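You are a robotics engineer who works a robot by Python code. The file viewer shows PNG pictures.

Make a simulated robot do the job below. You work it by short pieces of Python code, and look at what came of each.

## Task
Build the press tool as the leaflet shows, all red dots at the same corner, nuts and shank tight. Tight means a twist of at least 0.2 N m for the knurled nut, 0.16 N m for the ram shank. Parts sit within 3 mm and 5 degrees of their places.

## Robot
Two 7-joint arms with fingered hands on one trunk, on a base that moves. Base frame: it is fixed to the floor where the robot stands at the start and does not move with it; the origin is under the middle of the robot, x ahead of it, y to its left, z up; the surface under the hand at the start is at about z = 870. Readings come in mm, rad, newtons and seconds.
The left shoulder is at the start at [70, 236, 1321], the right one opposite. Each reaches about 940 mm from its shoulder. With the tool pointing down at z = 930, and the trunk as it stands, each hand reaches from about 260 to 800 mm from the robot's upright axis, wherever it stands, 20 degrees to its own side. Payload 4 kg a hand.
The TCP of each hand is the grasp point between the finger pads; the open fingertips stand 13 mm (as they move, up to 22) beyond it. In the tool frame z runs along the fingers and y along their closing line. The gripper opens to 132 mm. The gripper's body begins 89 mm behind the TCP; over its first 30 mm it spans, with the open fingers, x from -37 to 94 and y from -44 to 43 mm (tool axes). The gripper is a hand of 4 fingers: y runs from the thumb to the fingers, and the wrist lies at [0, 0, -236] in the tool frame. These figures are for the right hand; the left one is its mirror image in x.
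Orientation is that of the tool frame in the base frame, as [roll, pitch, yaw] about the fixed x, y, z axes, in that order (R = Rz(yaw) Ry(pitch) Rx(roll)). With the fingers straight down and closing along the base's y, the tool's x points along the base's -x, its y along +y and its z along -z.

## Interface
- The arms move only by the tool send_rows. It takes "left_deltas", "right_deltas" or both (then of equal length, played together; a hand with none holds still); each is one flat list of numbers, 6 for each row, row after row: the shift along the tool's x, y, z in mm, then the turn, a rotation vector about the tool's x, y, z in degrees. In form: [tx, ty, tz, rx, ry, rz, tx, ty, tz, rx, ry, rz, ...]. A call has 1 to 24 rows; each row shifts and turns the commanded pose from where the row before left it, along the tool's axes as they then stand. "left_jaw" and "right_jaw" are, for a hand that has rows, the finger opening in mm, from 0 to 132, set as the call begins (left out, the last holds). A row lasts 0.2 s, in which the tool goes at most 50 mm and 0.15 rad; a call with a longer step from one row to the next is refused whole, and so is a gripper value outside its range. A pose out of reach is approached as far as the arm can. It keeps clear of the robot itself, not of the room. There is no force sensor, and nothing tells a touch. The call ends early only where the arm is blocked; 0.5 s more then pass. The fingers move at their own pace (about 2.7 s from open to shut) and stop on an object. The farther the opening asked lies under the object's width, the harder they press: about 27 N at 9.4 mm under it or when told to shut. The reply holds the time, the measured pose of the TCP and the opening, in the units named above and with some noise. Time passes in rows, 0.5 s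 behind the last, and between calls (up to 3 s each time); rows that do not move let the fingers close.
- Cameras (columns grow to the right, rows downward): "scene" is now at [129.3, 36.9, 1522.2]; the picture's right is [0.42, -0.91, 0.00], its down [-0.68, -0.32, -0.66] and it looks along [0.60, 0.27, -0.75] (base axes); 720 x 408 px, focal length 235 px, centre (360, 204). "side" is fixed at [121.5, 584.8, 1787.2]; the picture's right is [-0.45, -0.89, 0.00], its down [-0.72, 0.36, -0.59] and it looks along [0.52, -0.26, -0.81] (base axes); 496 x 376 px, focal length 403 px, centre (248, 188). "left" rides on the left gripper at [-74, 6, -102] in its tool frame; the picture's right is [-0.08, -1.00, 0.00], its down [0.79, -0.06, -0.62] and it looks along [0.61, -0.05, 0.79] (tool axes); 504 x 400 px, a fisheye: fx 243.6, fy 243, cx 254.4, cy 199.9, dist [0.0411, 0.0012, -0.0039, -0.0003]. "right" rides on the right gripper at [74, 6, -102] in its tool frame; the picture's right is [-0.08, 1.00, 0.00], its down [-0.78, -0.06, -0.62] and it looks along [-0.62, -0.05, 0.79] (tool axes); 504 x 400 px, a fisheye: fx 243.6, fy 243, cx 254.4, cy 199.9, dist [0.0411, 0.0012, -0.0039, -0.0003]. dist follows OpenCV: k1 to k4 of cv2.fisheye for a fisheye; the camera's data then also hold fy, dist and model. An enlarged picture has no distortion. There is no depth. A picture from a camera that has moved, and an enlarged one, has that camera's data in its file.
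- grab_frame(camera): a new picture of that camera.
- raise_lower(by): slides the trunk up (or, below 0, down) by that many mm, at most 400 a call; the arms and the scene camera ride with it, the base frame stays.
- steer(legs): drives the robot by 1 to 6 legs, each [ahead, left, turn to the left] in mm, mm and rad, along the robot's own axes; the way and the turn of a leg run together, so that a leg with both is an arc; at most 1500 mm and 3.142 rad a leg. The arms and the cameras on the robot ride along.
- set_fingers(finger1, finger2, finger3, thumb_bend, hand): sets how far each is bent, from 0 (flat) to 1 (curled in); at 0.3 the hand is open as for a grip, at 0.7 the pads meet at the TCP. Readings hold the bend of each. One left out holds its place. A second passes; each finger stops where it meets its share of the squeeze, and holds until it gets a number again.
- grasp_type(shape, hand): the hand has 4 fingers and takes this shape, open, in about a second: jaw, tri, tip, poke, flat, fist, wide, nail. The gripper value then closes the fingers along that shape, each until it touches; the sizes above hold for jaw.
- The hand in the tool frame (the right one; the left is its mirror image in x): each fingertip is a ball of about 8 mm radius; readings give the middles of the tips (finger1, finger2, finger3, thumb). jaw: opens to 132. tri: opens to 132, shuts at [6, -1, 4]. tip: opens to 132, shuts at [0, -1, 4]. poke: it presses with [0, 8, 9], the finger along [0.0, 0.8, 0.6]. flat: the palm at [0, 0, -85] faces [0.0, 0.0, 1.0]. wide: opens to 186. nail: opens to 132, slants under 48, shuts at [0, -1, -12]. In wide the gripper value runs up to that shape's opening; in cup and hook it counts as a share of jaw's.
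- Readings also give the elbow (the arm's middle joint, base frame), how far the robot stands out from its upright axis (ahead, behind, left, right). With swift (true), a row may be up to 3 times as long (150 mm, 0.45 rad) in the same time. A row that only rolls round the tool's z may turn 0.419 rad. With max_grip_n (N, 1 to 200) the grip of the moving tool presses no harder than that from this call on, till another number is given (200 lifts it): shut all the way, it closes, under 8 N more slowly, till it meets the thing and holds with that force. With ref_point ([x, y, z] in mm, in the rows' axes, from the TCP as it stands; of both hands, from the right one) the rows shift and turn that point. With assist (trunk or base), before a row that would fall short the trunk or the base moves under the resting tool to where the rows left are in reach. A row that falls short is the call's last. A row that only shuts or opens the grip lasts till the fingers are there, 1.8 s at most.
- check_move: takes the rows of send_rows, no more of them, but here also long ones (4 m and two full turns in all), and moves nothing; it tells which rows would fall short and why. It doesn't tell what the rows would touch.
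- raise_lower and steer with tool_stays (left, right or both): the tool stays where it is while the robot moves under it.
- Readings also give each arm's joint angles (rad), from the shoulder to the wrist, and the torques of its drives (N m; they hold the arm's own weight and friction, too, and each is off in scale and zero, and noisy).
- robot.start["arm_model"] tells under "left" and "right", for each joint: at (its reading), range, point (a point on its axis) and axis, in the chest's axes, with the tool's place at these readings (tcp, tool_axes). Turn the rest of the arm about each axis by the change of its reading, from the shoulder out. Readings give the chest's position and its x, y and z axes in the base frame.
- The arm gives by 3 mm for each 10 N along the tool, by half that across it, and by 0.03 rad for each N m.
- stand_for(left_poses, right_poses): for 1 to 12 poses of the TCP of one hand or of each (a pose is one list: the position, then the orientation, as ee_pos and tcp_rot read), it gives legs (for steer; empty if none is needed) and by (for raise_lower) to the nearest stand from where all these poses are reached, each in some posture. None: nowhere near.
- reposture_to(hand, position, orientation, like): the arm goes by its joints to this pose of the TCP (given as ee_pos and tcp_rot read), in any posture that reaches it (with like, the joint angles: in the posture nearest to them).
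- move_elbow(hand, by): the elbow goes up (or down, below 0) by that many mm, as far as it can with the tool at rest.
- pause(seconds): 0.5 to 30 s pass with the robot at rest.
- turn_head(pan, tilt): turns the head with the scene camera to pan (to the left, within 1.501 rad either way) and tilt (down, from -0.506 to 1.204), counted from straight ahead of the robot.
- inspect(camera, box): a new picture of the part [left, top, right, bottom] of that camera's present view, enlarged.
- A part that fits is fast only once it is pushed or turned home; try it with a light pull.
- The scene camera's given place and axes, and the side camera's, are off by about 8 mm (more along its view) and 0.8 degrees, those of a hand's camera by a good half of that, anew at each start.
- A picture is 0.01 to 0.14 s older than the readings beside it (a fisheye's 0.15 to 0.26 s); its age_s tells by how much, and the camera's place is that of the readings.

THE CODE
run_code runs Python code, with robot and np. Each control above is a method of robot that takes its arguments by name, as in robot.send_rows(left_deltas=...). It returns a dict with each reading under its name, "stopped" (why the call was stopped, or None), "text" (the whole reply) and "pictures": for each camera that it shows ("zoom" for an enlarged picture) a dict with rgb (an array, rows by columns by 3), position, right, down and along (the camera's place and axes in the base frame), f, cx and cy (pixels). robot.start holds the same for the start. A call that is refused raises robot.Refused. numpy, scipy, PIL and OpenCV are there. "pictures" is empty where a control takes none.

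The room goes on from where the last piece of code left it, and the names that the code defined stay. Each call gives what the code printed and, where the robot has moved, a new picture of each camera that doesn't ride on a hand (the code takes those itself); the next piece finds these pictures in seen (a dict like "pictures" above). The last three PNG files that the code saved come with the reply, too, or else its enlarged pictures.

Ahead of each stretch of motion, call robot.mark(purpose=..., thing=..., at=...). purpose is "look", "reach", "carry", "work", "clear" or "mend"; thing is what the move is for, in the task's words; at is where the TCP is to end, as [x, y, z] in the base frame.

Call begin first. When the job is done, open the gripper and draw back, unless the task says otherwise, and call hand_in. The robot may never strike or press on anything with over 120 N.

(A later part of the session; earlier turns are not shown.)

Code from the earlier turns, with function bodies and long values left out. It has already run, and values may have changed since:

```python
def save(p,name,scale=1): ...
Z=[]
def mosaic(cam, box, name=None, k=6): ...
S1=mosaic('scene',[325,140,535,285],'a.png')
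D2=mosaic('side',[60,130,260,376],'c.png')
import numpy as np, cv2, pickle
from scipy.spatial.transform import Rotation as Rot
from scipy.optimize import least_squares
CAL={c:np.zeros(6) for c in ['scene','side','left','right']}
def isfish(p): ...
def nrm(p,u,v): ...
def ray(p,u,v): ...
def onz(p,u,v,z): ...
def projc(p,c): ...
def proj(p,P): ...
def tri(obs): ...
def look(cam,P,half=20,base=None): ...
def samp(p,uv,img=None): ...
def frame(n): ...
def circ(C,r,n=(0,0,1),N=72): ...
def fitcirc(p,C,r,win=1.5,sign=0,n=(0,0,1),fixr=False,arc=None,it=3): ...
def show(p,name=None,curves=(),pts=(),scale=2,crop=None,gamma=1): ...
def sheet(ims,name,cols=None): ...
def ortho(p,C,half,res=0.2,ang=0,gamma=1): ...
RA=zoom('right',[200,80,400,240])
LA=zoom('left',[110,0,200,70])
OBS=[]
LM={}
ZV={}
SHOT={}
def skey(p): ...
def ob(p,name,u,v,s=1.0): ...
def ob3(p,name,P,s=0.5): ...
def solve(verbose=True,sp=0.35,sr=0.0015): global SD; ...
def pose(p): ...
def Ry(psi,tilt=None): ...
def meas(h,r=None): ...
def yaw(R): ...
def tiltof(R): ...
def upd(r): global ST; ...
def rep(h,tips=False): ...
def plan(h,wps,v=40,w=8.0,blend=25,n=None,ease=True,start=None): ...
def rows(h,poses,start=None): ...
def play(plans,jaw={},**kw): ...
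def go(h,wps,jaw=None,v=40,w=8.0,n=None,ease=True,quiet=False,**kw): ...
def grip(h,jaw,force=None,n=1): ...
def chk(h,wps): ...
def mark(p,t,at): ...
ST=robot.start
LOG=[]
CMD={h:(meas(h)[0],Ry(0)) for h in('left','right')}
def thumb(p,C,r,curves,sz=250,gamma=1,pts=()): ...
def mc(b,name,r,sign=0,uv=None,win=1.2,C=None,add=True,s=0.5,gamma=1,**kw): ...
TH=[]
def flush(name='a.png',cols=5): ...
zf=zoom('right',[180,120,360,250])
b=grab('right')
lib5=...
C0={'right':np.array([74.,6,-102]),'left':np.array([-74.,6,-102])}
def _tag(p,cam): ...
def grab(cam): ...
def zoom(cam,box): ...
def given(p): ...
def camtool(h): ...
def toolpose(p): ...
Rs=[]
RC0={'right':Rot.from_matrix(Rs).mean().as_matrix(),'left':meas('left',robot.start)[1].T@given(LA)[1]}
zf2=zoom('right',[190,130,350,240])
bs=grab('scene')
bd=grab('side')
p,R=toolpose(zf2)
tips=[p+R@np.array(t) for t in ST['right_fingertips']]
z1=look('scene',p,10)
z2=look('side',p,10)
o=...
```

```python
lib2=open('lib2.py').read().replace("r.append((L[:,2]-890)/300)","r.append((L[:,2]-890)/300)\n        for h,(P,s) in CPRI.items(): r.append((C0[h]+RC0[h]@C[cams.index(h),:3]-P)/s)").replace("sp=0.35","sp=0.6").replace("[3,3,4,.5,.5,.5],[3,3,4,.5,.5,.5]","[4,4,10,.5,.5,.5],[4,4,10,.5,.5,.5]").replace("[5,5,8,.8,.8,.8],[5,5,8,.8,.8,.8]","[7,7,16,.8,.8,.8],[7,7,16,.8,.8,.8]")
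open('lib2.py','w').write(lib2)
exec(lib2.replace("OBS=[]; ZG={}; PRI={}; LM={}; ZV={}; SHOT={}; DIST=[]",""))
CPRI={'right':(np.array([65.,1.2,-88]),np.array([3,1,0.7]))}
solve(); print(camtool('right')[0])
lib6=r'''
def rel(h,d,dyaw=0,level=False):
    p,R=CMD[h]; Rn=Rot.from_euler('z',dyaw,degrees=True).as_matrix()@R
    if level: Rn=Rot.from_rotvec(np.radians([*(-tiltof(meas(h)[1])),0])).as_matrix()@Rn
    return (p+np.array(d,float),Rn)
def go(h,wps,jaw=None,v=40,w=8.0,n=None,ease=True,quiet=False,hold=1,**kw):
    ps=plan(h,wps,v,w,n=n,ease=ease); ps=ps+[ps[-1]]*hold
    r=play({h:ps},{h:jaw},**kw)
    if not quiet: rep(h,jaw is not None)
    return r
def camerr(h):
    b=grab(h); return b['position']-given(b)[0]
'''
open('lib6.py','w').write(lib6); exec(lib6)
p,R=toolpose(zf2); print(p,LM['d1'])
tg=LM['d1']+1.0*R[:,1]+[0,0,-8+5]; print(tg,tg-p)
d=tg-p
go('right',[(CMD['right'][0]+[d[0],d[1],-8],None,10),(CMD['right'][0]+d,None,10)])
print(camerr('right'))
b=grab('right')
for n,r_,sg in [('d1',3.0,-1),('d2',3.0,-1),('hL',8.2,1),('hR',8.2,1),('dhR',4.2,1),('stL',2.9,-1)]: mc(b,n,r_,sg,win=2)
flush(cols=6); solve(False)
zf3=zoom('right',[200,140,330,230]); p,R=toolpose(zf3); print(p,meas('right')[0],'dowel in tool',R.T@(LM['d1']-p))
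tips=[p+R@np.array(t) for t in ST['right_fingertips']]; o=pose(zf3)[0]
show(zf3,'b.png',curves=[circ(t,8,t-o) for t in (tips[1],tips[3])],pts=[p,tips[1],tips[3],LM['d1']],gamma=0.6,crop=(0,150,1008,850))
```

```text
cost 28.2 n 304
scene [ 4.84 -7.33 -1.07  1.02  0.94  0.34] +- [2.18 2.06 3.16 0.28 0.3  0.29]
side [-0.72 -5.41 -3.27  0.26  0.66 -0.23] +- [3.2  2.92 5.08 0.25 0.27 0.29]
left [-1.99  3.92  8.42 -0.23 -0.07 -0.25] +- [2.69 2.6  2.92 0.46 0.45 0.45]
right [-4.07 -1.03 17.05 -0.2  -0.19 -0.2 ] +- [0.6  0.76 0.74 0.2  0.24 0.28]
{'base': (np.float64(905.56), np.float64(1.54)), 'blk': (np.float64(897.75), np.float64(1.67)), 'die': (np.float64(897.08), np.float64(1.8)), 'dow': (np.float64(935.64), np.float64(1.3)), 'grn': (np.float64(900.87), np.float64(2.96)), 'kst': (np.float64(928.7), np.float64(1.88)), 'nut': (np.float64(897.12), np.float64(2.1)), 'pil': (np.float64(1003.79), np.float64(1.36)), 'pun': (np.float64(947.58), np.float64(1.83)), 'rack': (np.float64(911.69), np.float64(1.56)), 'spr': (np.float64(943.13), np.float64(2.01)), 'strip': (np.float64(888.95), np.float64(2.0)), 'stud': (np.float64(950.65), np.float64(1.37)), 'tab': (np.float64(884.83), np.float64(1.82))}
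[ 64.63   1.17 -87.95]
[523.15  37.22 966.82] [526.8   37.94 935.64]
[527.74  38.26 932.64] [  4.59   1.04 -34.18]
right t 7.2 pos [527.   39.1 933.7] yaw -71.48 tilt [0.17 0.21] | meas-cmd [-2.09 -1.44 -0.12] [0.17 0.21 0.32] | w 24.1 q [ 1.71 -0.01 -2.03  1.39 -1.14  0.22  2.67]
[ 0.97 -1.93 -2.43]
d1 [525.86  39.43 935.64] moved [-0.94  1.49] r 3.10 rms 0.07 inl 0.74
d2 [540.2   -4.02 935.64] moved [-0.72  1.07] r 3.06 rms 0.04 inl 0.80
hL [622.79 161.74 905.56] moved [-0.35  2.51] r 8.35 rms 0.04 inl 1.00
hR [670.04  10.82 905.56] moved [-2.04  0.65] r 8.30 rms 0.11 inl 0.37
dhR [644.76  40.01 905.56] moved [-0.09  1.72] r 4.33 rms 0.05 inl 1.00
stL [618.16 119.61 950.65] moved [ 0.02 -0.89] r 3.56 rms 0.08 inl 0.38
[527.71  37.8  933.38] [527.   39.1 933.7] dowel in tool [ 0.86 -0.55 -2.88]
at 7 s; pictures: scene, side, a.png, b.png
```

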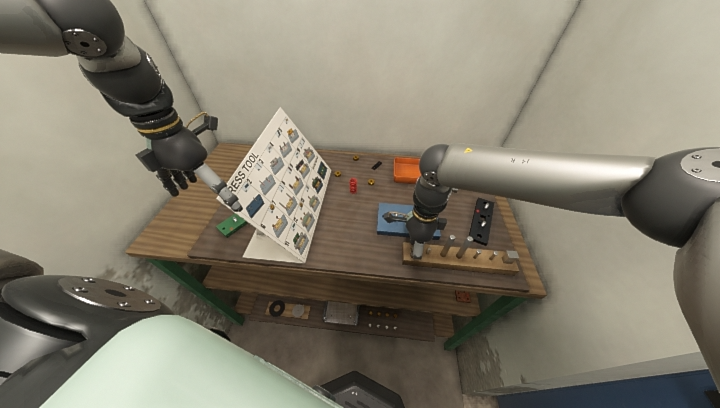

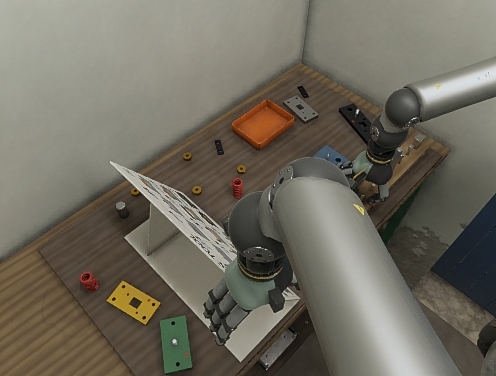

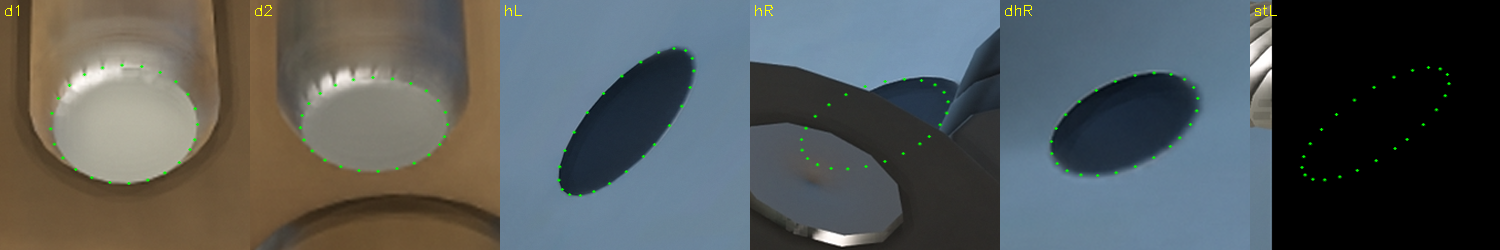

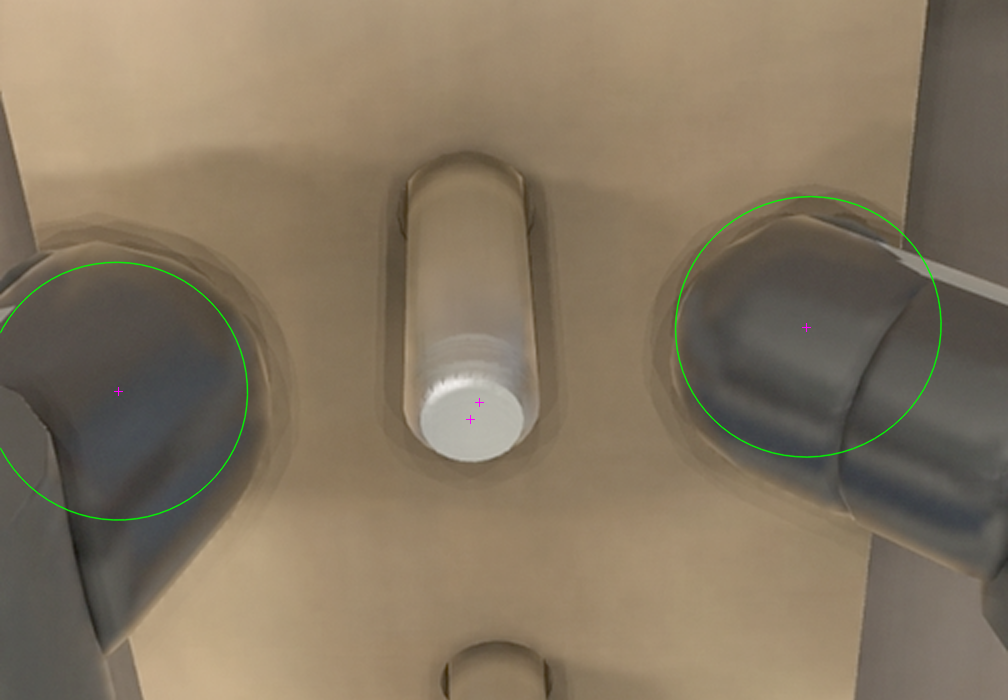

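```python
c,Rc=CMD['right']
r=play({'right':[(c+0.6*Rc[:,0],Rc)]*5},{'right':0},max_grip_n=15); rep('right',True); print(camerr('right'))
zf4=zoom('right',[200,140,330,230]); b=grab('right')
for n,r_,sg in [('d2',3.0,-1),('hL',8.2,1),('dhR',4.2,1)]: mc(b,n,r_,sg,win=2)
mc(b,'d1',3.0,-1,win=2,add=False); TH.clear(); solve(False)
p,R=toolpose(zf4); print(p)
tips=[p+R@np.array(t) for t in ST['right_fingertips']]; o=pose(zf4)[0]
show(zf4,'b.png',curves=[circ(t,8,t-o) for t in (tips[1],tips[3])],pts=[p,tips[1],tips[3],LM['d1']],gamma=0.6,crop=(0,150,1008,850))
```

```text
right t 9.5 pos [527.3  39.9 932.8] yaw -71.48 tilt [0.17 0.21] | meas-cmd [-1.6  -1.21 -1.02] [0.17 0.21 0.32] | w 3.5 q [ 1.71 -0.01 -2.03  1.39 -1.14  0.22  2.67]
  tips [[22.9, 79.5, 2.8], [0.6, 8.9, 5.3], [-23.8, 79.8, 3.0], [-0.2, -9.5, 2.7]] bend [0.24, 0.7, 0.24, 0.69]
[-0.97 -0.84  0.34]
d2 [541.14  -4.69 936.28] moved [ 0.1  -0.29] r 3.04 rms 0.03 inl 0.79
hL [623.45 159.62 906.28] moved [0.5  0.16] r 8.29 rms 0.04 inl 1.00
dhR [644.84  38.84 906.27] moved [ 0.25 -0.08] r 4.27 rms 0.03 inl 0.58
d1 [528.03  37.08 936.26] moved [ 1.11 -1.36] r 3.03 rms 0.07 inl 0.79
[527.29  39.87 932.62]
at 10 s; pictures: scene, side, b.png
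```

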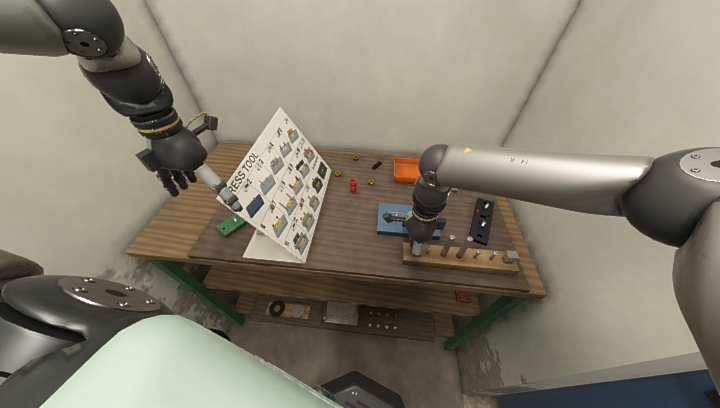

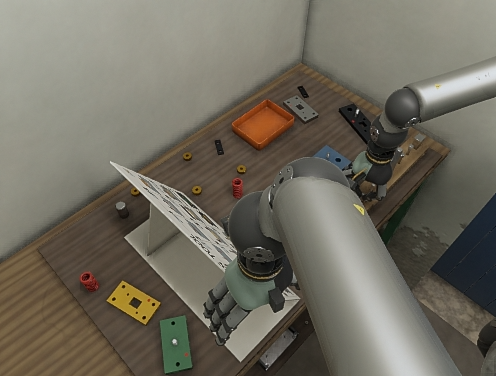

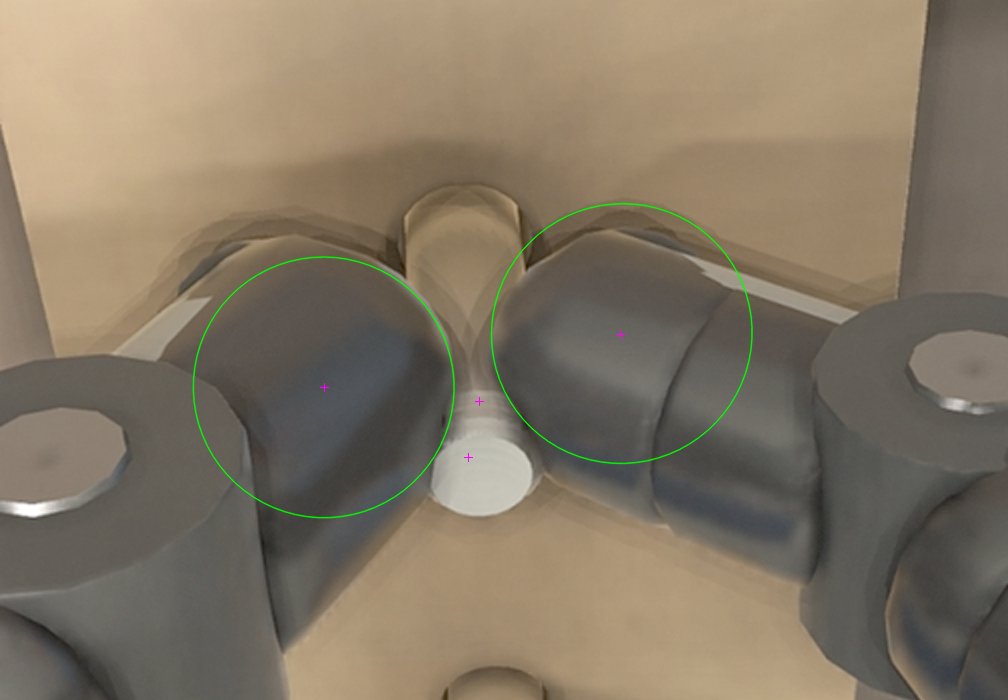

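```python
for l in LOG: print(l['time_s'],l['right_ee_pos'],l['right_joint angles'],l['right_joint torques'],l['chest position'],l['left_ee_pos'])
AM=robot.start['arm_model']
def fk(h,q,st=None,jac=False):
    st=st or ST; m=AM[h]; T=np.eye(4); J=[]
    for i in range(7):
        a=T[:3,:3]@np.array(m['axis'][i]); a/=np.linalg.norm(a); pt=T[:3,:3]@np.array(m['point'][i])+T[:3,3]
        J.append((a,pt)); Q=Rot.from_rotvec(a*(q[i]-m['at'][i])).as_matrix()
        M=np.eye(4);M[:3,:3]=Q;M[:3,3]=pt-Q@pt; T=M@T
    p=T[:3,:3]@np.array(m['tcp'])+T[:3,3]; R=T[:3,:3]@np.array(m['tool_axes']).T
    A=np.array(st['chest axes']).T; c=np.array(st['chest position'])
    if jac: return np.array([np.r_[A@np.cross(a,p-pt)/1000,A@a] for a,pt in J]).T
    return c+A@p,A@R
for l in LOG: print(fk('right',l['right_joint angles'],l)[0]-l['right_ee_pos'])
J=fk('right',ST['right_joint angles'],jac=True)
dt=np.array(LOG[-1]['right_joint torques'])-LOG[-2]['right_joint torques']
print('force by arm',np.linalg.lstsq(J[:3].T,dt,rcond=None)[0])
z2=look('side',p,10); o=pose(z2)[0]
show(z2,'c.png',curves=[circ(t,8,t-o) for t in (tips[1],tips[3])],pts=[LM['d1']],gamma=0.7,scale=4,crop=(650,450,1350,1050))
```

```text
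0.9 [528.7, 19.5, 1092.3] [1.997, 0.079, -1.915, 1.508, -1.292, 0.443, 1.417] [24.24, 1.91, 7.12, 0.26, -0.1, 0.23, 0.28] [1.4, 1.2, 1322.1] [319.4, 460.0, 1166.2]
4.2 [518.2, 42.0, 1034.0] [1.873, 0.031, -1.913, 1.496, -1.258, 0.328, 2.714] [25.1, 1.22, 7.49, 0.91, -0.11, 0.06, 0.28] [1.5, 1.2, 1323.7] [319.3, 460.1, 1166.1]
5.7 [523.3, 37.6, 966.4] [1.775, 0.009, -2.0, 1.447, -1.168, 0.258, 2.695] [24.91, 0.29, 7.32, 1.4, 0.04, 0.05, 0.3] [2.1, 2.3, 1319.2] [319.4, 460.1, 1166.2]
7.2 [527.0, 39.1, 933.7] [1.71, -0.01, -2.032, 1.389, -1.136, 0.222, 2.665] [24.89, -0.81, 6.9, 1.27, 0.0, 0.07, 0.24] [2.0, 2.4, 1319.2] [319.3, 460.1, 1166.1]
9.5 [527.3, 39.9, 932.8] [1.71, -0.014, -2.03, 1.389, -1.136, 0.222, 2.667] [25.47, -0.45, 6.98, 1.79, -0.21, 0.24, 0.26] [2.1, 2.3, 1319.2] [319.3, 460.1, 1166.1]
[-2.15 -1.89 -0.59]
[-3.21 -1.12  0.75]
[-1.5   0.31 -0.74]
[-0.17 -1.33 -2.12]
[-1.57  0.29 -0.89]
force by arm [-1.31 -1.22  2.27]
at 10 s; pictures: c.png
```

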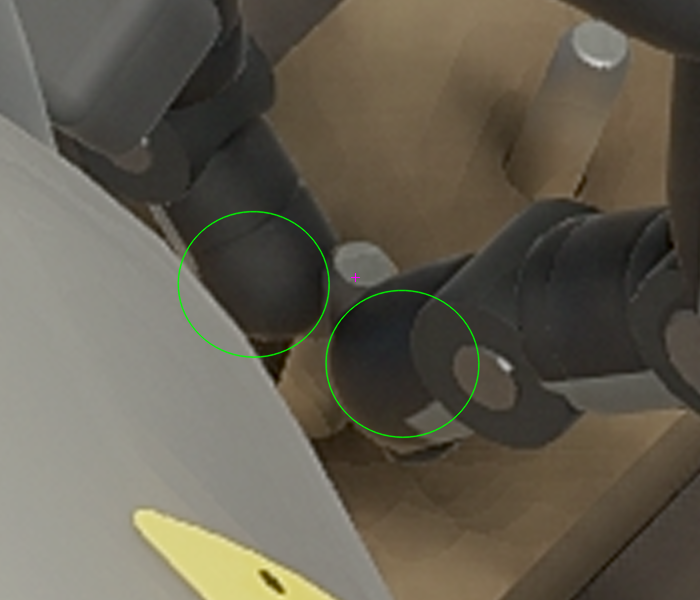

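```python
mark('mend','dowel',[527.5,38,933])
c,Rc=CMD['right']
r=play({'right':[(c,Rc),(c,Rc),(c-1.0*Rc[:,0],Rc),(c-1.5*Rc[:,0],Rc),(c-1.5*Rc[:,0],Rc)]},{'right':14}); rep('right',True); print(camerr('right'),fk('right',ST['right_joint angles'])[0])
def state(h,marks,quiet=True):
    "fix the hand camera's place from known level circles; returns picture and tool pose"
    b=grab(h)
    for m in marks: mc(b,*m,win=2.2)
    solve(False); p,R=toolpose(b)
    print('true',p,'true-cmd',p-CMD[h][0],'true-read',p-meas(h)[0],'true-cam',p-meas(h)[0]-(b['position']-given(b)[0]),'true-fk',p-fk(h,ST[h+'_joint angles'])[0])
    return b,p,R
b,p,R=state('right',[('d2',3.0,-1),('hL',8.2,1),('dhR',4.2,1)])
C=mc(b,'d1',3.0,-1,win=2,add=False); TH.clear(); print('dowel in tool',R.T@(C-p))
zf4=zoom('right',[200,140,330,230])
tips=[p+R@np.array(t) for t in ST['right_fingertips']]; o=pose(zf4)[0]
show(zf4,'b.png',curves=[circ(t,8,t-o) for t in (tips[1],tips[3])],pts=[p,tips[1],tips[3],LM['d1']],gamma=0.6,crop=(150,250,850,750))
```

```text
right t 11.5 pos [528.3  38.1 931.6] yaw -71.48 tilt [0.17 0.21] | meas-cmd [-1.07 -1.58 -2.22] [0.17 0.21 0.32] | w 13.3 q [ 1.71 -0.01 -2.03  1.39 -1.14  0.22  2.66]
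  tips [[23.2, 101.9, -12.5], [-0.2, 15.0, 4.5], [-22.7, 102.0, -11.4], [-0.1, -16.6, 3.9]] bend [0.01, 0.66, 0.01, 0.66]
[ 0.34 -0.35 -0.58] [526.95  37.6  931.21]
d2 [541.11  -3.67 936.45] moved [0.06 0.67] r 2.98 rms 0.04 inl 0.80
hL [622.24 158.02 906.42] moved [-0.73 -1.38] r 8.19 rms 0.04 inl 1.00
dhR [643.4   38.89 906.41] moved [-1.17 -0.03] r 4.21 rms 0.06 inl 1.00
true [527.93  38.66 932.42] true-cmd [-1.45 -1.03 -1.4 ] true-read [-0.37  0.56  0.82] true-cam [-0.72  0.9   1.4 ] true-fk [0.98 1.05 1.21]
d1 [526.44  38.45 935.98] moved [-0.47  0.11] r 3.03 rms 0.07 inl 0.68
dowel in tool [ 0.29 -1.49 -3.56]
at 12 s; pictures: scene, side, b.png
```

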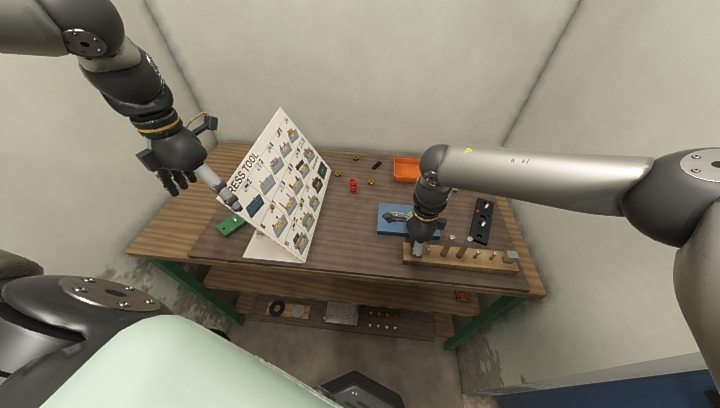

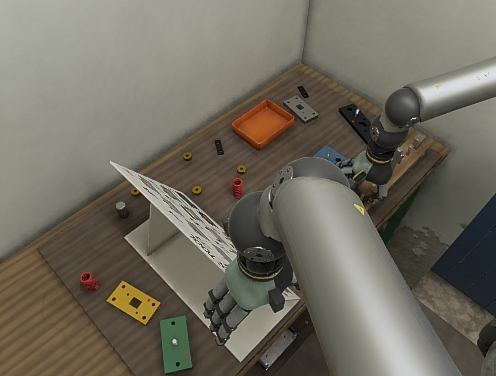

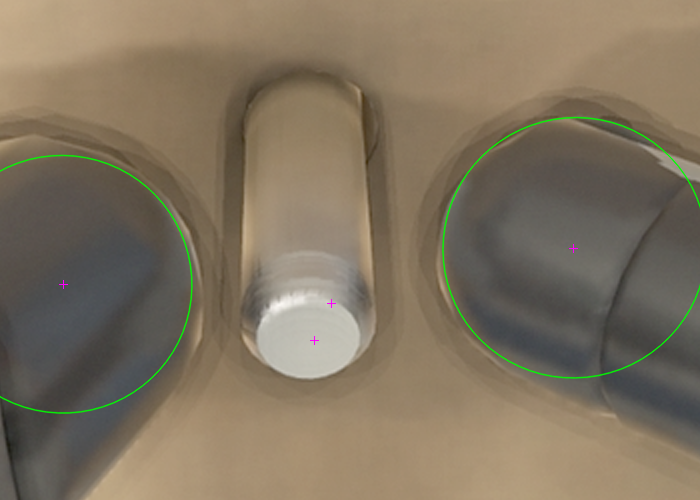

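```python
mark('reach','dowel',[528,38.5,932.5])
grip('right',0,15,n=3)
b,p,R=state('right',[('d2',3.0,-1),('hL',8.2,1),('dhR',4.2,1)])
C=mc(b,'d1',3.0,-1,win=2,add=False); TH.clear(); print('dowel in tool',R.T@(C-p))
zf4=zoom('right',[200,140,330,230])
tips=[p+R@np.array(t) for t in ST['right_fingertips']]; o=pose(zf4)[0]
show(zf4,'b.png',curves=[circ(t,8,t-o) for t in (tips[1],tips[3])],pts=[p,tips[1],tips[3],LM['d1']],gamma=0.6,crop=(150,250,850,750))
```

```text
right t 13.2 pos [528.3  38.1 931.4] yaw -71.48 tilt [0.17 0.21] | meas-cmd [-1.07 -1.58 -2.42] [0.17 0.21 0.32] | w 3.5 q [ 1.71 -0.01 -2.03  1.39 -1.14  0.22  2.66]
  tips [[23.0, 87.0, -0.2], [-0.3, 9.1, 4.6], [-23.0, 86.5, 0.2], [0.6, -10.0, 2.6]] bend [0.18, 0.7, 0.18, 0.69]
d2 [540.98  -4.3  936.  ] moved [-0.06  0.27] r 3.02 rms 0.03 inl 0.81
hL [622.99 159.67 905.79] moved [-0.22  0.12] r 8.29 rms 0.04 inl 1.00
dhR [644.5   39.05 905.77] moved [-0.34  0.3 ] r 4.27 rms 0.05 inl 0.82
true [528.34  38.   931.48] true-cmd [-1.03 -1.69 -2.33] true-read [ 0.04 -0.1   0.08] true-cam [-0.24  0.14  0.66] true-fk [0.96 0.41 0.33]
d1 [528.07  39.06 935.96] moved [1.16 0.71] r 3.08 rms 0.06 inl 0.83
dowel in tool [ 1.11  0.08 -4.47]
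at 13 s; pictures: scene, side, b.png
```

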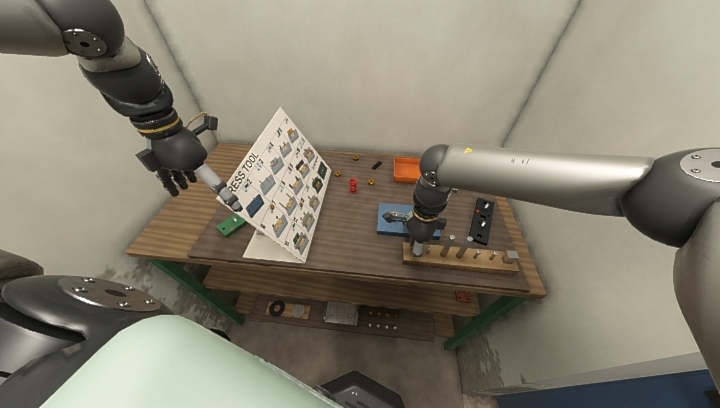

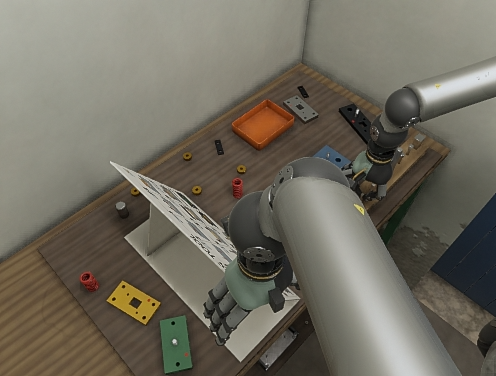

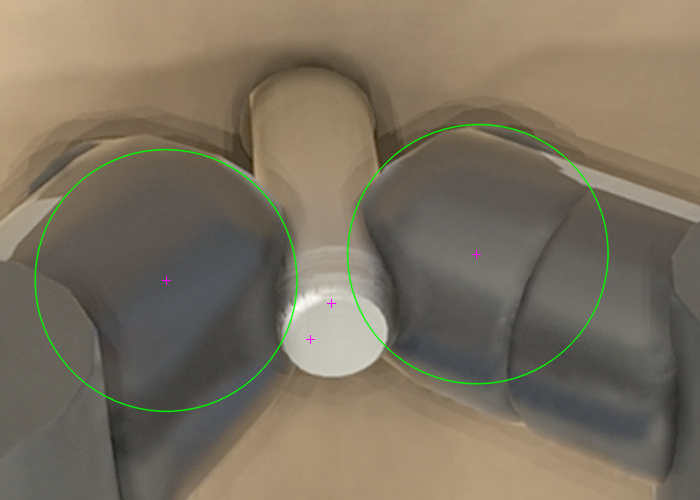

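```python
OBS[:]=[o for o in OBS if not(o['n']=='d1' and o['k'][3]<1040 and o['k'][0]=='right' and o['k']!=skey(zf3))]
print(LM['dhL'],LM['stL'])
c=CMD['right'][0]
mark('carry','dowel',[650,131,955])
go('right',[(c+[0,0,30],None,12),(c+[3,2,48],None,20),([620,72,985],-15),([651,132.5,975],18.2)],hold=3)
print(camerr('right'))
b,p,R=state('right',[('hL',8.25,1),('hR',8.25,1),('dhR',4.25,1),('dhL',4.25,1),('stL',2.95,-1),('stR',2.95,-1)])
flush(cols=6)
zf4=zoom('right',[200,110,330,230]); show(zf4,'b.png',pts=[p,LM['dhL']],gamma=0.7)
z1=look('scene',p+[0,0,-25],30); show(z1,'c.png',pts=[p,LM['dhL']],scale=1.5)
```

```text
[650.31 131.36 905.69] [618.16 120.82 950.84]
right t 16.7 pos [629.7  91.7 980.1] yaw -3.01 tilt [-0.04 -0.06] | meas-cmd [-21.3 -40.8   5.1] [ -0.03  -0.06 -21.21] | w 3.3 q [ 1.78 -0.41 -2.48  0.74 -0.9   0.83  1.41]
[-0.81  0.02 -0.36]
hL [621.95 159.89 905.7 ] moved [-1.31  0.28] r 8.40 rms 0.04 inl 1.00
hR [670.43  10.73 905.69] moved [-1.68  0.05] r 8.25 rms 0.04 inl 1.00
dhR [643.48  38.69 905.68] moved [-1.42 -0.06] r 4.30 rms 0.05 inl 0.98
dhL [649.18 131.62 905.69] moved [-1.13  0.26] r 4.35 rms 0.03 inl 1.00
stL [617.03 120.71 950.84] moved [-1.13 -0.11] r 2.99 rms 0.02 inl 1.00
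stR [675.62  48.81 950.84] moved [-2.06 -0.48] r 2.47 rms 0.09 inl 0.38
true [630.27  91.71 979.72] true-cmd [-20.73 -40.79   4.72] true-read [ 0.57  0.01 -0.38] true-cam [ 1.38 -0.   -0.02] true-fk [ 0.97 -0.44 -0.09]
at 17 s; pictures: scene, side, a.png, b.png, c.png
```

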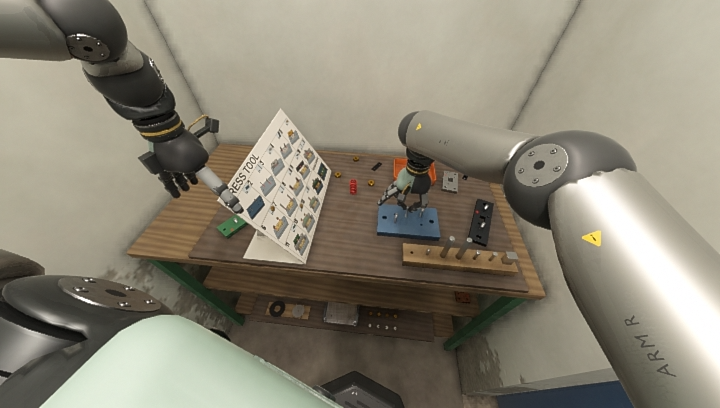

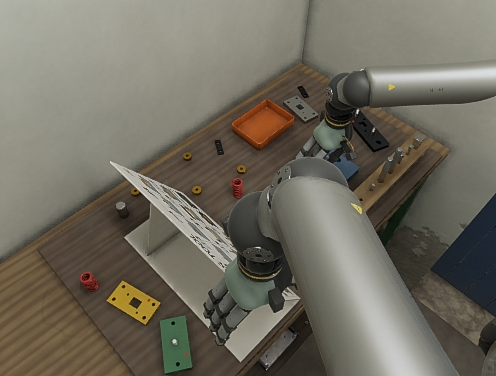

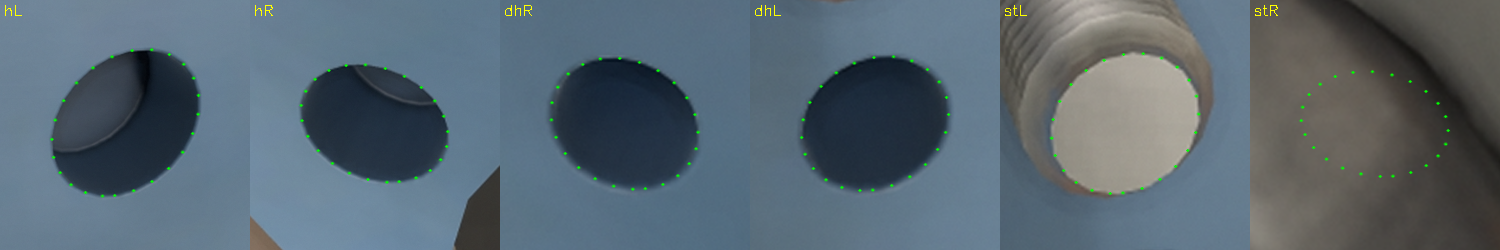

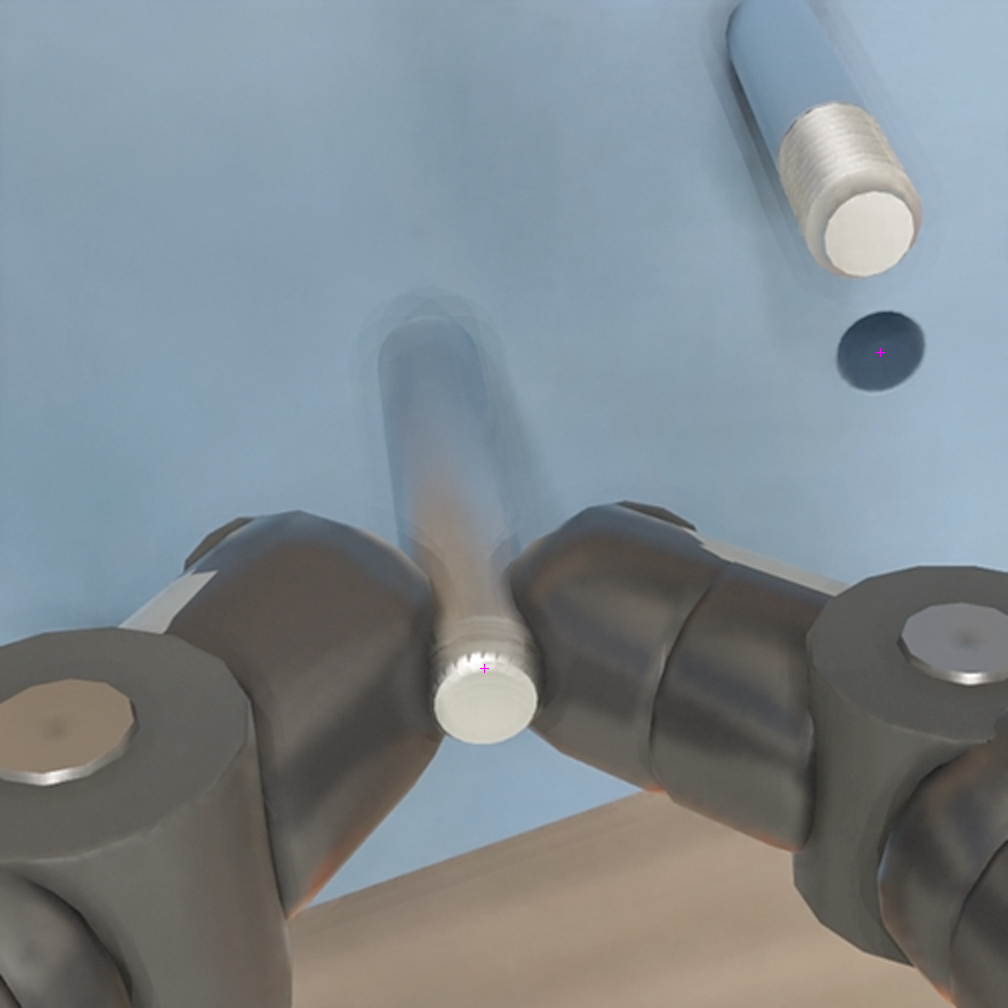

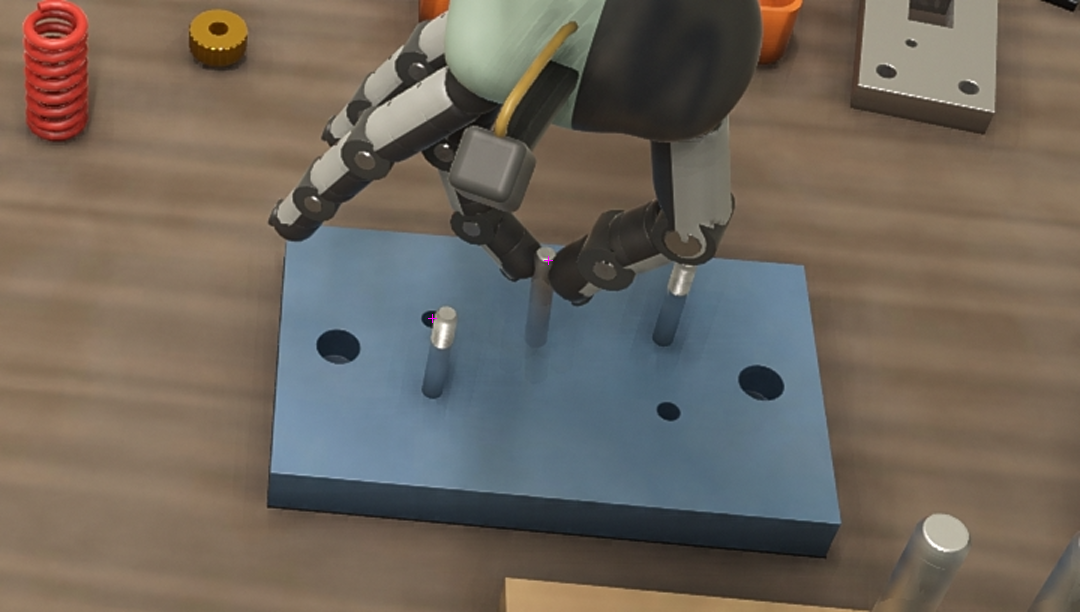

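```python
print({k:v for k,v in ST.items() if k not in('pictures','text') and not k.startswith('left')}); print(ST['text'][:300])
B0=(LM['hL']+LM['hR'])/2; V=LM['hL']-LM['hR']; V[2]=0; V/=np.linalg.norm(V); U=np.cross(V,[0,0,1]); TH0=np.degrees(np.arctan2(U[1],U[0])); print(B0,U,V,TH0)
def uv(P): d=np.array(P)-B0; return np.array([d@U,d@V,P[2]])
def xy(u,v,z): return np.array([B0[0],B0[1],0])+u*U+v*V+[0,0,z]
for n in 'hL hR dhL dhR stL stR bFL bFR bBL bBR d1 d2 p1 p2 pu1 pu2 die1 die2 die3 die4 diedot s1a s1b s2a s2b N1 N2 N3 sp1 khN khF kdot g1 g2 gdot'.split(): print(n,uv(LM[n]),end='; ')
print()
zt=ZV['tab']
for nm,pic,u_,v_,z_ in [('mat front',S1,0,781,zt),('mat front',S1,770,862,zt),('table front',S1,0,808,zt-8),('mat BR',S1,940,140,zt),('table BR',S1,993,128,zt-8),('N4',D2,452,365,ZV['nut']),('shank base',D2,384,503,zt),('sp2',D2,152,882,ZV['spr']),('y1',D2,560,1046,zt+8),('y2',D2,504,1126,zt+8),('y3',D2,322,1014,zt+8),('y4',D2,381,940,zt+8),('stand corner',D2,386,643,zt),('stand corner2',D2,1084,1390,zt),('leaf BR',S1,36,190,zt+3)]:
    print(nm,uv(onz(pic,u_,v_,z_)))
MS=dict(Z[0]); MS['cam']='scene'
print('leaflet top far',uv(tri([(MS,590/1.5,70/1.5),(D2,302,188)])[0]), 'bottom near',uv(onz(MS,812/1.5,1472/1.5,zt)), 'stand near',uv(onz(MS,251/1.5,1418/1.5,zt)))
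LB=zoom('left',[200,100,320,190]); 
l0=grab('left'); print('leaflet top near',tri([(MS,15/1.5,895/1.5),(l0,516/2,319/2)]),uv(tri([(MS,15/1.5,895/1.5),(l0,516/2,319/2)])[0]))
print('robot',uv([0,0,0]))
S0=grab('scene'); zb=zoom('scene',[200,260,560,408]); save(zb,'a.png',1.5)
for q in [(360,372),(322,387),(395,397),(403,406)]: print(uv(onz(S0,*q,300)),np.linalg.norm(onz(S0,*q,300)[:2]))
```

```text
{'stopped': None, 'time_s': 16.7, 'right_ee_pos': [629.7, 91.7, 980.1], 'right_tcp_rot': [-3.141, 0.001, 3.089], 'right_gripper_width': 3.3, 'right_shape': 'tip', 'right_bend': [0.2, 0.7, 0.2, 0.69], 'right_fingertips': [[22.7, 83.5, 1.8], [-0.3, 9.1, 4.6], [-22.7, 84.3, 1.8], [0.6, -10.0, 2.6]], 'right_joint angles': [1.78, -0.407, -2.485, 0.745, -0.902, 0.826, 1.41], 'right_joint torques': [26.23, 1.79, 3.92, -1.73, -0.12, 0.13, 0.27], 'right_elbow': [378.3, -81.4, 1361.5], 'right hand out of reach, approached as far as the arm can': "row 14 (row 14: the arm would meet the robot's body; short by 10.0 mm and 0.087 rad)", "right joints allow a turn about the tool's z of": [1.571, -0.175], 'trunk travel left (down, up)': [-800.0, 140.0], 'robot x, y, heading': [0.5, 0.0, 0.0], 'stands out': [680.0, 288.0, 589.0, 309.0], 'chest position': [2.5, 2.4, 1324.4], 'chest axes': [[1.0, 0.0, -0.0015], [0.0, 1.0, -0.0014], [0.0015, 0.0014, 1.0]], 'head pan, tilt': [0.431, 0.852]}
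time_s: 16.7
left_ee_pos: [319.4, 460.4, 1165.8]
left_tcp_rot: [3.141, -0.001, -3.141]
left_gripper_width: 131.7
left_shape: jaw
left_bend: [0.3, 0.3, 0.3, 0.3]
left_fingertips: [[-22.5, 73.6, 5.0], [-0.3, 74.0, 5.2], [23.0, 74.0, 5.0], [0.3, -75.6, 3.9]]
left_joint angles: [0.305, 2.281, -0.265, 2.
[647.16  84.72 905.73] [ 0.95  0.31 -0.  ] [-0.31  0.95  0.  ] 18.153956270139663
hL [  0.    78.24 905.73]; hR [  0.   -78.24 905.72]; dhL [ 17.09  43.09 905.71]; dhR [-16.97 -43.29 905.68]; stL [-16.62  42.82 950.56]; stR [ 17.59 -43.56 950.57]; bFL [-59.76 100.35 905.71]; bFR [ -59.17 -100.13  905.71]; bBL [ 59.65 100.15 905.71]; bBR [ 59.77 -99.88 905.71]; d1 [-129.09   -7.04  936.16]; d2 [-128.97  -52.11  936.18]; p1 [-128.8   -97.46 1003.96]; p2 [-128.62 -142.64 1003.94]; pu1 [-128.39 -187.49  947.78]; pu2 [-129.61 -231.56  947.77]; die1 [ 267.84 -165.59  896.73]; die2 [ 261.56 -199.25  896.73]; die3 [ 176.87 -184.06  896.74]; die4 [ 183.1  -150.49  896.74]; diedot [ 253.63 -159.94  896.73]; s1a [304.22 111.31 888.54]; s1b [275.   129.03 888.54]; s2a [ 290.37 -257.26  888.53]; s2b [ 259.7  -242.11  888.53]; N1 [322.68 214.2  896.92]; N2 [210.11 274.64 896.93]; N3 [177.31 136.27 896.93]; sp1 [126.38 200.77 943.06]; khN [ -39.48 -225.99  897.6 ]; khF [ 107.12 -280.29  897.61]; kdot [  67.29 -244.32  897.61]; g1 [-103.53  595.36  901.46]; g2 [-30.64 548.93 901.46]; gdot [-101.64  570.42  901.46]; 
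mat front [-201.12  242.4   885.43]
mat front [-201.94 -124.24  885.43]
table front [-211.2   241.17  877.43]
mat BR [ 358.17 -329.47  885.43]
table BR [ 387.63 -377.15  877.43]
N4 [324.46 396.37 896.93]
shank base [292.33 458.77 885.43]
sp2 [173.43 627.7  943.06]
y1 [ 37.16 553.39 893.43]
y2 [ 27.32 586.61 893.43]
y3 [111.03 610.18 893.43]
y4 [119.99 577.12 893.43]
stand corner [233.14 498.71 885.43]
stand corner2 [-189.24  497.05  885.43]
leaf BR [228.26 306.13 888.43]
leaflet top far [ 234.99  456.25 1149.02] bottom near [-186.83  305.19  885.43] stand near [-187.92  497.8   885.43]
leaflet top near (array([ 325.09,  459.13, 1151.58]), [1.58, 1.58]) [-189.38  456.12 1151.58]
robot [-641.34  121.13    0.  ]
[-370.36  119.25  300.  ] 270.99133134191624
[-437.65  270.07  300.  ] 252.3342776396306
[-437.53  -30.49  300.  ] 254.02695168570196
[-461.92  -62.34  300.  ] 256.61985760011567
at 17 s; pictures: a.png
```

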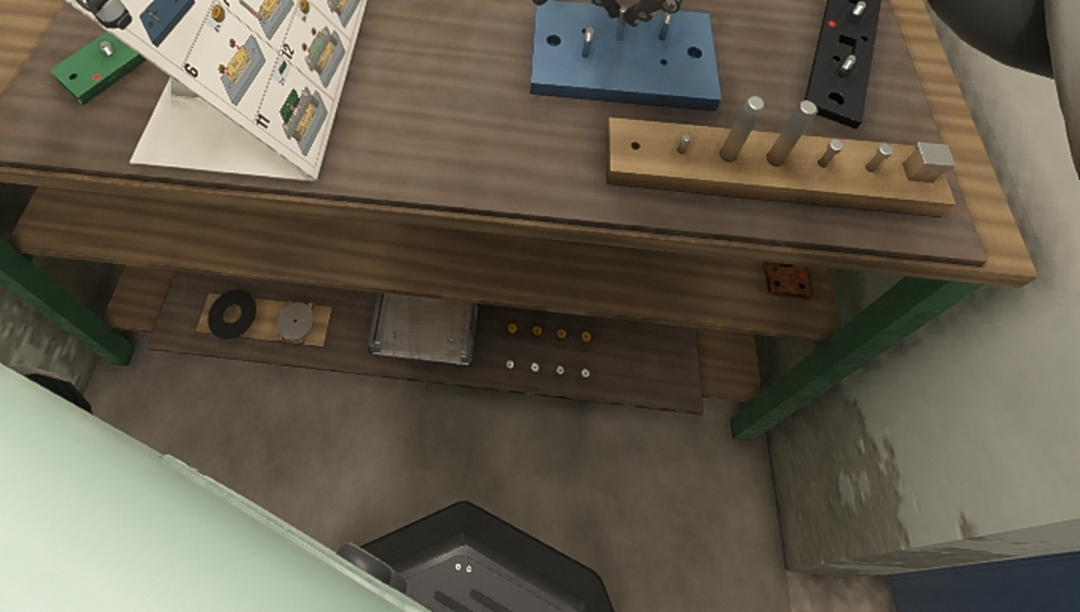

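```python
def P6(P,psi): return [float(x) for x in list(P)+list(Rot.from_matrix(Ry(psi)).as_euler('xyz'))]
def showstand(r):
    print(r['text'][:300])
    x,y,hd=ST['robot x, y, heading']
    for l in r.get('legs') or []:
        a,bb,t=l
        if abs(t)<1e-6: dx,dy=a,bb
        else: dx,dy=(a*np.sin(t)-bb*(1-np.cos(t)))/t,(a*(1-np.cos(t))+bb*np.sin(t))/t
        x+=dx*np.cos(hd)-dy*np.sin(hd);y+=dx*np.sin(hd)+dy*np.cos(hd);hd+=t
    print('-> uv',uv([x,y,0]),'theta',np.degrees(hd)-TH0)
PA=[P6(xy(17,43,935),TH0),P6(xy(-129,-52,932),TH0-90),P6(xy(-17,-43,935),TH0),P6(xy(222,-175,897),TH0-10),P6(xy(0,0,915),TH0+90),P6(xy(275,-250,880),TH0-26),P6(xy(0,-43,915),TH0)]
showstand(robot.stand_for(right_poses=PA))
showstand(robot.stand_for(right_poses=PA+[P6(xy(290,120,880),TH0-31),P6(xy(0,43,915),TH0)]))
PB=[P6(xy(74,582,893),TH0+16),P6(xy(0,0,925),TH0-90),P6(xy(177,136,895),TH0),P6(xy(323,214,895),TH0),P6(xy(324,396,895),TH0),P6(xy(292,459,920),TH0),P6(xy(173,628,935),TH0),P6(xy(-67,572,900),TH0),P6(xy(17,-43,940),TH0),P6(xy(0,-78,1020),TH0)]
showstand(robot.stand_for(left_poses=PB))
# own IK for reach margins
def ik(h,P,R,q0,stand,zc=None):
    u_,v_,th=stand; hd=np.radians(TH0+th); A=Rot.from_euler('z',hd).as_matrix()
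    st={'chest axes':A.T,'chest position':xy(u_,v_,zc or ST['chest position'][2])}
    lo,hi=np.array(AM[h]['range']).T
    def f(q):
        p,Q=fk(h,q,st); return np.r_[p-P,200*Rot.from_matrix(Q@R.T).as_rotvec(),0.3*(q-q0)]
    s=least_squares(f,np.clip(q0,lo+.03,hi-.03),bounds=(lo+.02,hi-.02),max_nfev=60)
    return s.x,np.linalg.norm(s.fun[:6])
q0=np.array(LOG[3]['right_joint angles'])
for stand in [(-545,60,25),(-545,100,35),(-545,60,35),(-545,130,30)]:
    print(stand)
    for P in PA+[P6(xy(290,120,880),TH0-31)]:
        q,e=ik('right',np.array(P[:3]),Rot.from_euler('xyz',P[3:]).as_matrix(),np.r_[q0[:6],1.4],stand); print('  ',uv(P[:3]),q,round(e,1))
```

```text
legs: [[150.0, -150.0, 0.0], [0.0, 0.0, 1.047]]
by: 0.0
-> uv [-545.07  -68.29    0.  ] theta 41.83472488005752
legs: [[150.0, 0.0, 0.0], [0.0, 0.0, 1.571]]
by: -400.0
-> uv [-498.33   74.24    0.  ] theta 71.85771334491267
legs: [[75.0, 225.0, 0.0], [0.0, 0.0, -1.047]]
by: -100.0
-> uv [-499.5   311.41    0.  ] theta -78.14263742033685
(-545, 60, 25)
   [ 17.  43. 935.] [ 1.81  0.73 -2.16  1.83 -1.11  0.07  1.49] 0.0
   [-129.  -52.  932.] [ 0.98  1.25 -1.23  2.35 -1.45 -0.24  2.98] 25.7
   [-17. -43. 935.] [ 1.87  1.   -2.22  2.05 -1.14 -0.03  1.42] 0.0
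   [ 222. -175.  897.] [ 1.66  0.76 -2.39  0.89 -0.98  0.5   0.87] 0.0
   [  0.   0. 915.] [ 1.9   0.79 -2.37  1.93 -0.97  0.03 -0.07] 0.0
   [ 275. -250.  880.] [ 1.38  0.6  -2.55  0.25 -0.83  0.92  1.03] 10.8
   [ -0. -43. 915.] [ 1.83  0.97 -2.25  1.96 -1.09 -0.03  1.37] 0.0
   [290. 120. 880.] [ 1.42  0.11 -2.55  0.28 -0.77  0.78  1.66] 39.6
(-545, 100, 35)
   [ 17.  43. 935.] [ 1.87  1.15 -2.21  2.01 -1.19 -0.04  1.43] 0.0
   [-129.  -52.  932.] [ 2.22  1.68 -2.55  2.49 -1.39 -0.28  2.98] 8.7
   [-17. -43. 935.] [ 1.78  1.48 -2.07  2.16 -1.32 -0.14  1.28] 0.0
   [ 222. -175.  897.] [ 1.75  1.13 -2.4   1.02 -1.01  0.4   0.76] 0.0
   [  0.   0. 915.] [ 1.92  1.26 -2.32  2.08 -1.15 -0.11 -0.21] 0.0
   [ 275. -250.  880.] [ 1.27  0.84 -2.55  0.17 -0.78  1.05  0.98] 1.1
   [ -0. -43. 915.] [ 1.77  1.44 -2.12  2.08 -1.25 -0.15  1.22] 0.0
   [290. 120. 880.] [ 1.42  0.34 -2.55  0.29 -0.88  0.86  1.53] 10.8
(-545, 60, 35)
   [ 17.  43. 935.] [ 1.86  1.02 -2.21  1.97 -1.16 -0.01  1.51] 0.0
   [-129.  -52.  932.] [-0.23  1.4  -0.05  2.47 -1.45 -0.28  2.98] 23.0
   [-17. -43. 935.] [ 1.84  1.33 -2.15  2.16 -1.27 -0.12  1.4 ] 0.0
   [ 222. -175.  897.] [ 1.75  1.09 -2.38  1.07 -1.02  0.37  0.84] 0.0
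   [  0.   0. 915.] [ 1.94  1.11 -2.38  2.05 -1.08 -0.07 -0.1 ] 0.0
   [ 275. -250.  880.] [ 1.46  0.89 -2.55  0.46 -0.82  0.84  1.03] 0.0
   [ -0. -43. 915.] [ 1.81  1.3  -2.19  2.07 -1.2  -0.12  1.34] 0.0
   [290. 120. 880.] [ 1.42  0.29 -2.55  0.29 -0.85  0.84  1.6 ] 17.4
(-545, 130, 30)
   [ 17.  43. 935.] [ 1.87  1.08 -2.22  1.98 -1.17 -0.02  1.37] 0.0
   [-129.  -52.  932.] [ 1.51  1.55 -1.87  2.47 -1.35 -0.28  2.98] 0.4
   [-17. -43. 935.] [ 1.82  1.4  -2.11  2.12 -1.3  -0.12  1.21] 0.0
   [ 222. -175.  897.] [ 1.71  1.   -2.45  0.92 -0.96  0.5   0.75] 0.0
   [  0.   0. 915.] [ 1.95  1.18 -2.38  2.04 -1.1  -0.07 -0.26] 0.0
   [ 275. -250.  880.] [ 1.3   0.79 -2.55  0.18 -0.75  1.    0.98] 11.7
   [ -0. -43. 915.] [ 1.8   1.36 -2.17  2.03 -1.22 -0.12  1.16] 0.0
   [290. 120. 880.] [ 1.42  0.29 -2.55  0.29 -0.86  0.84  1.51] 16.7
at 17 s; pictures: scene, side
```

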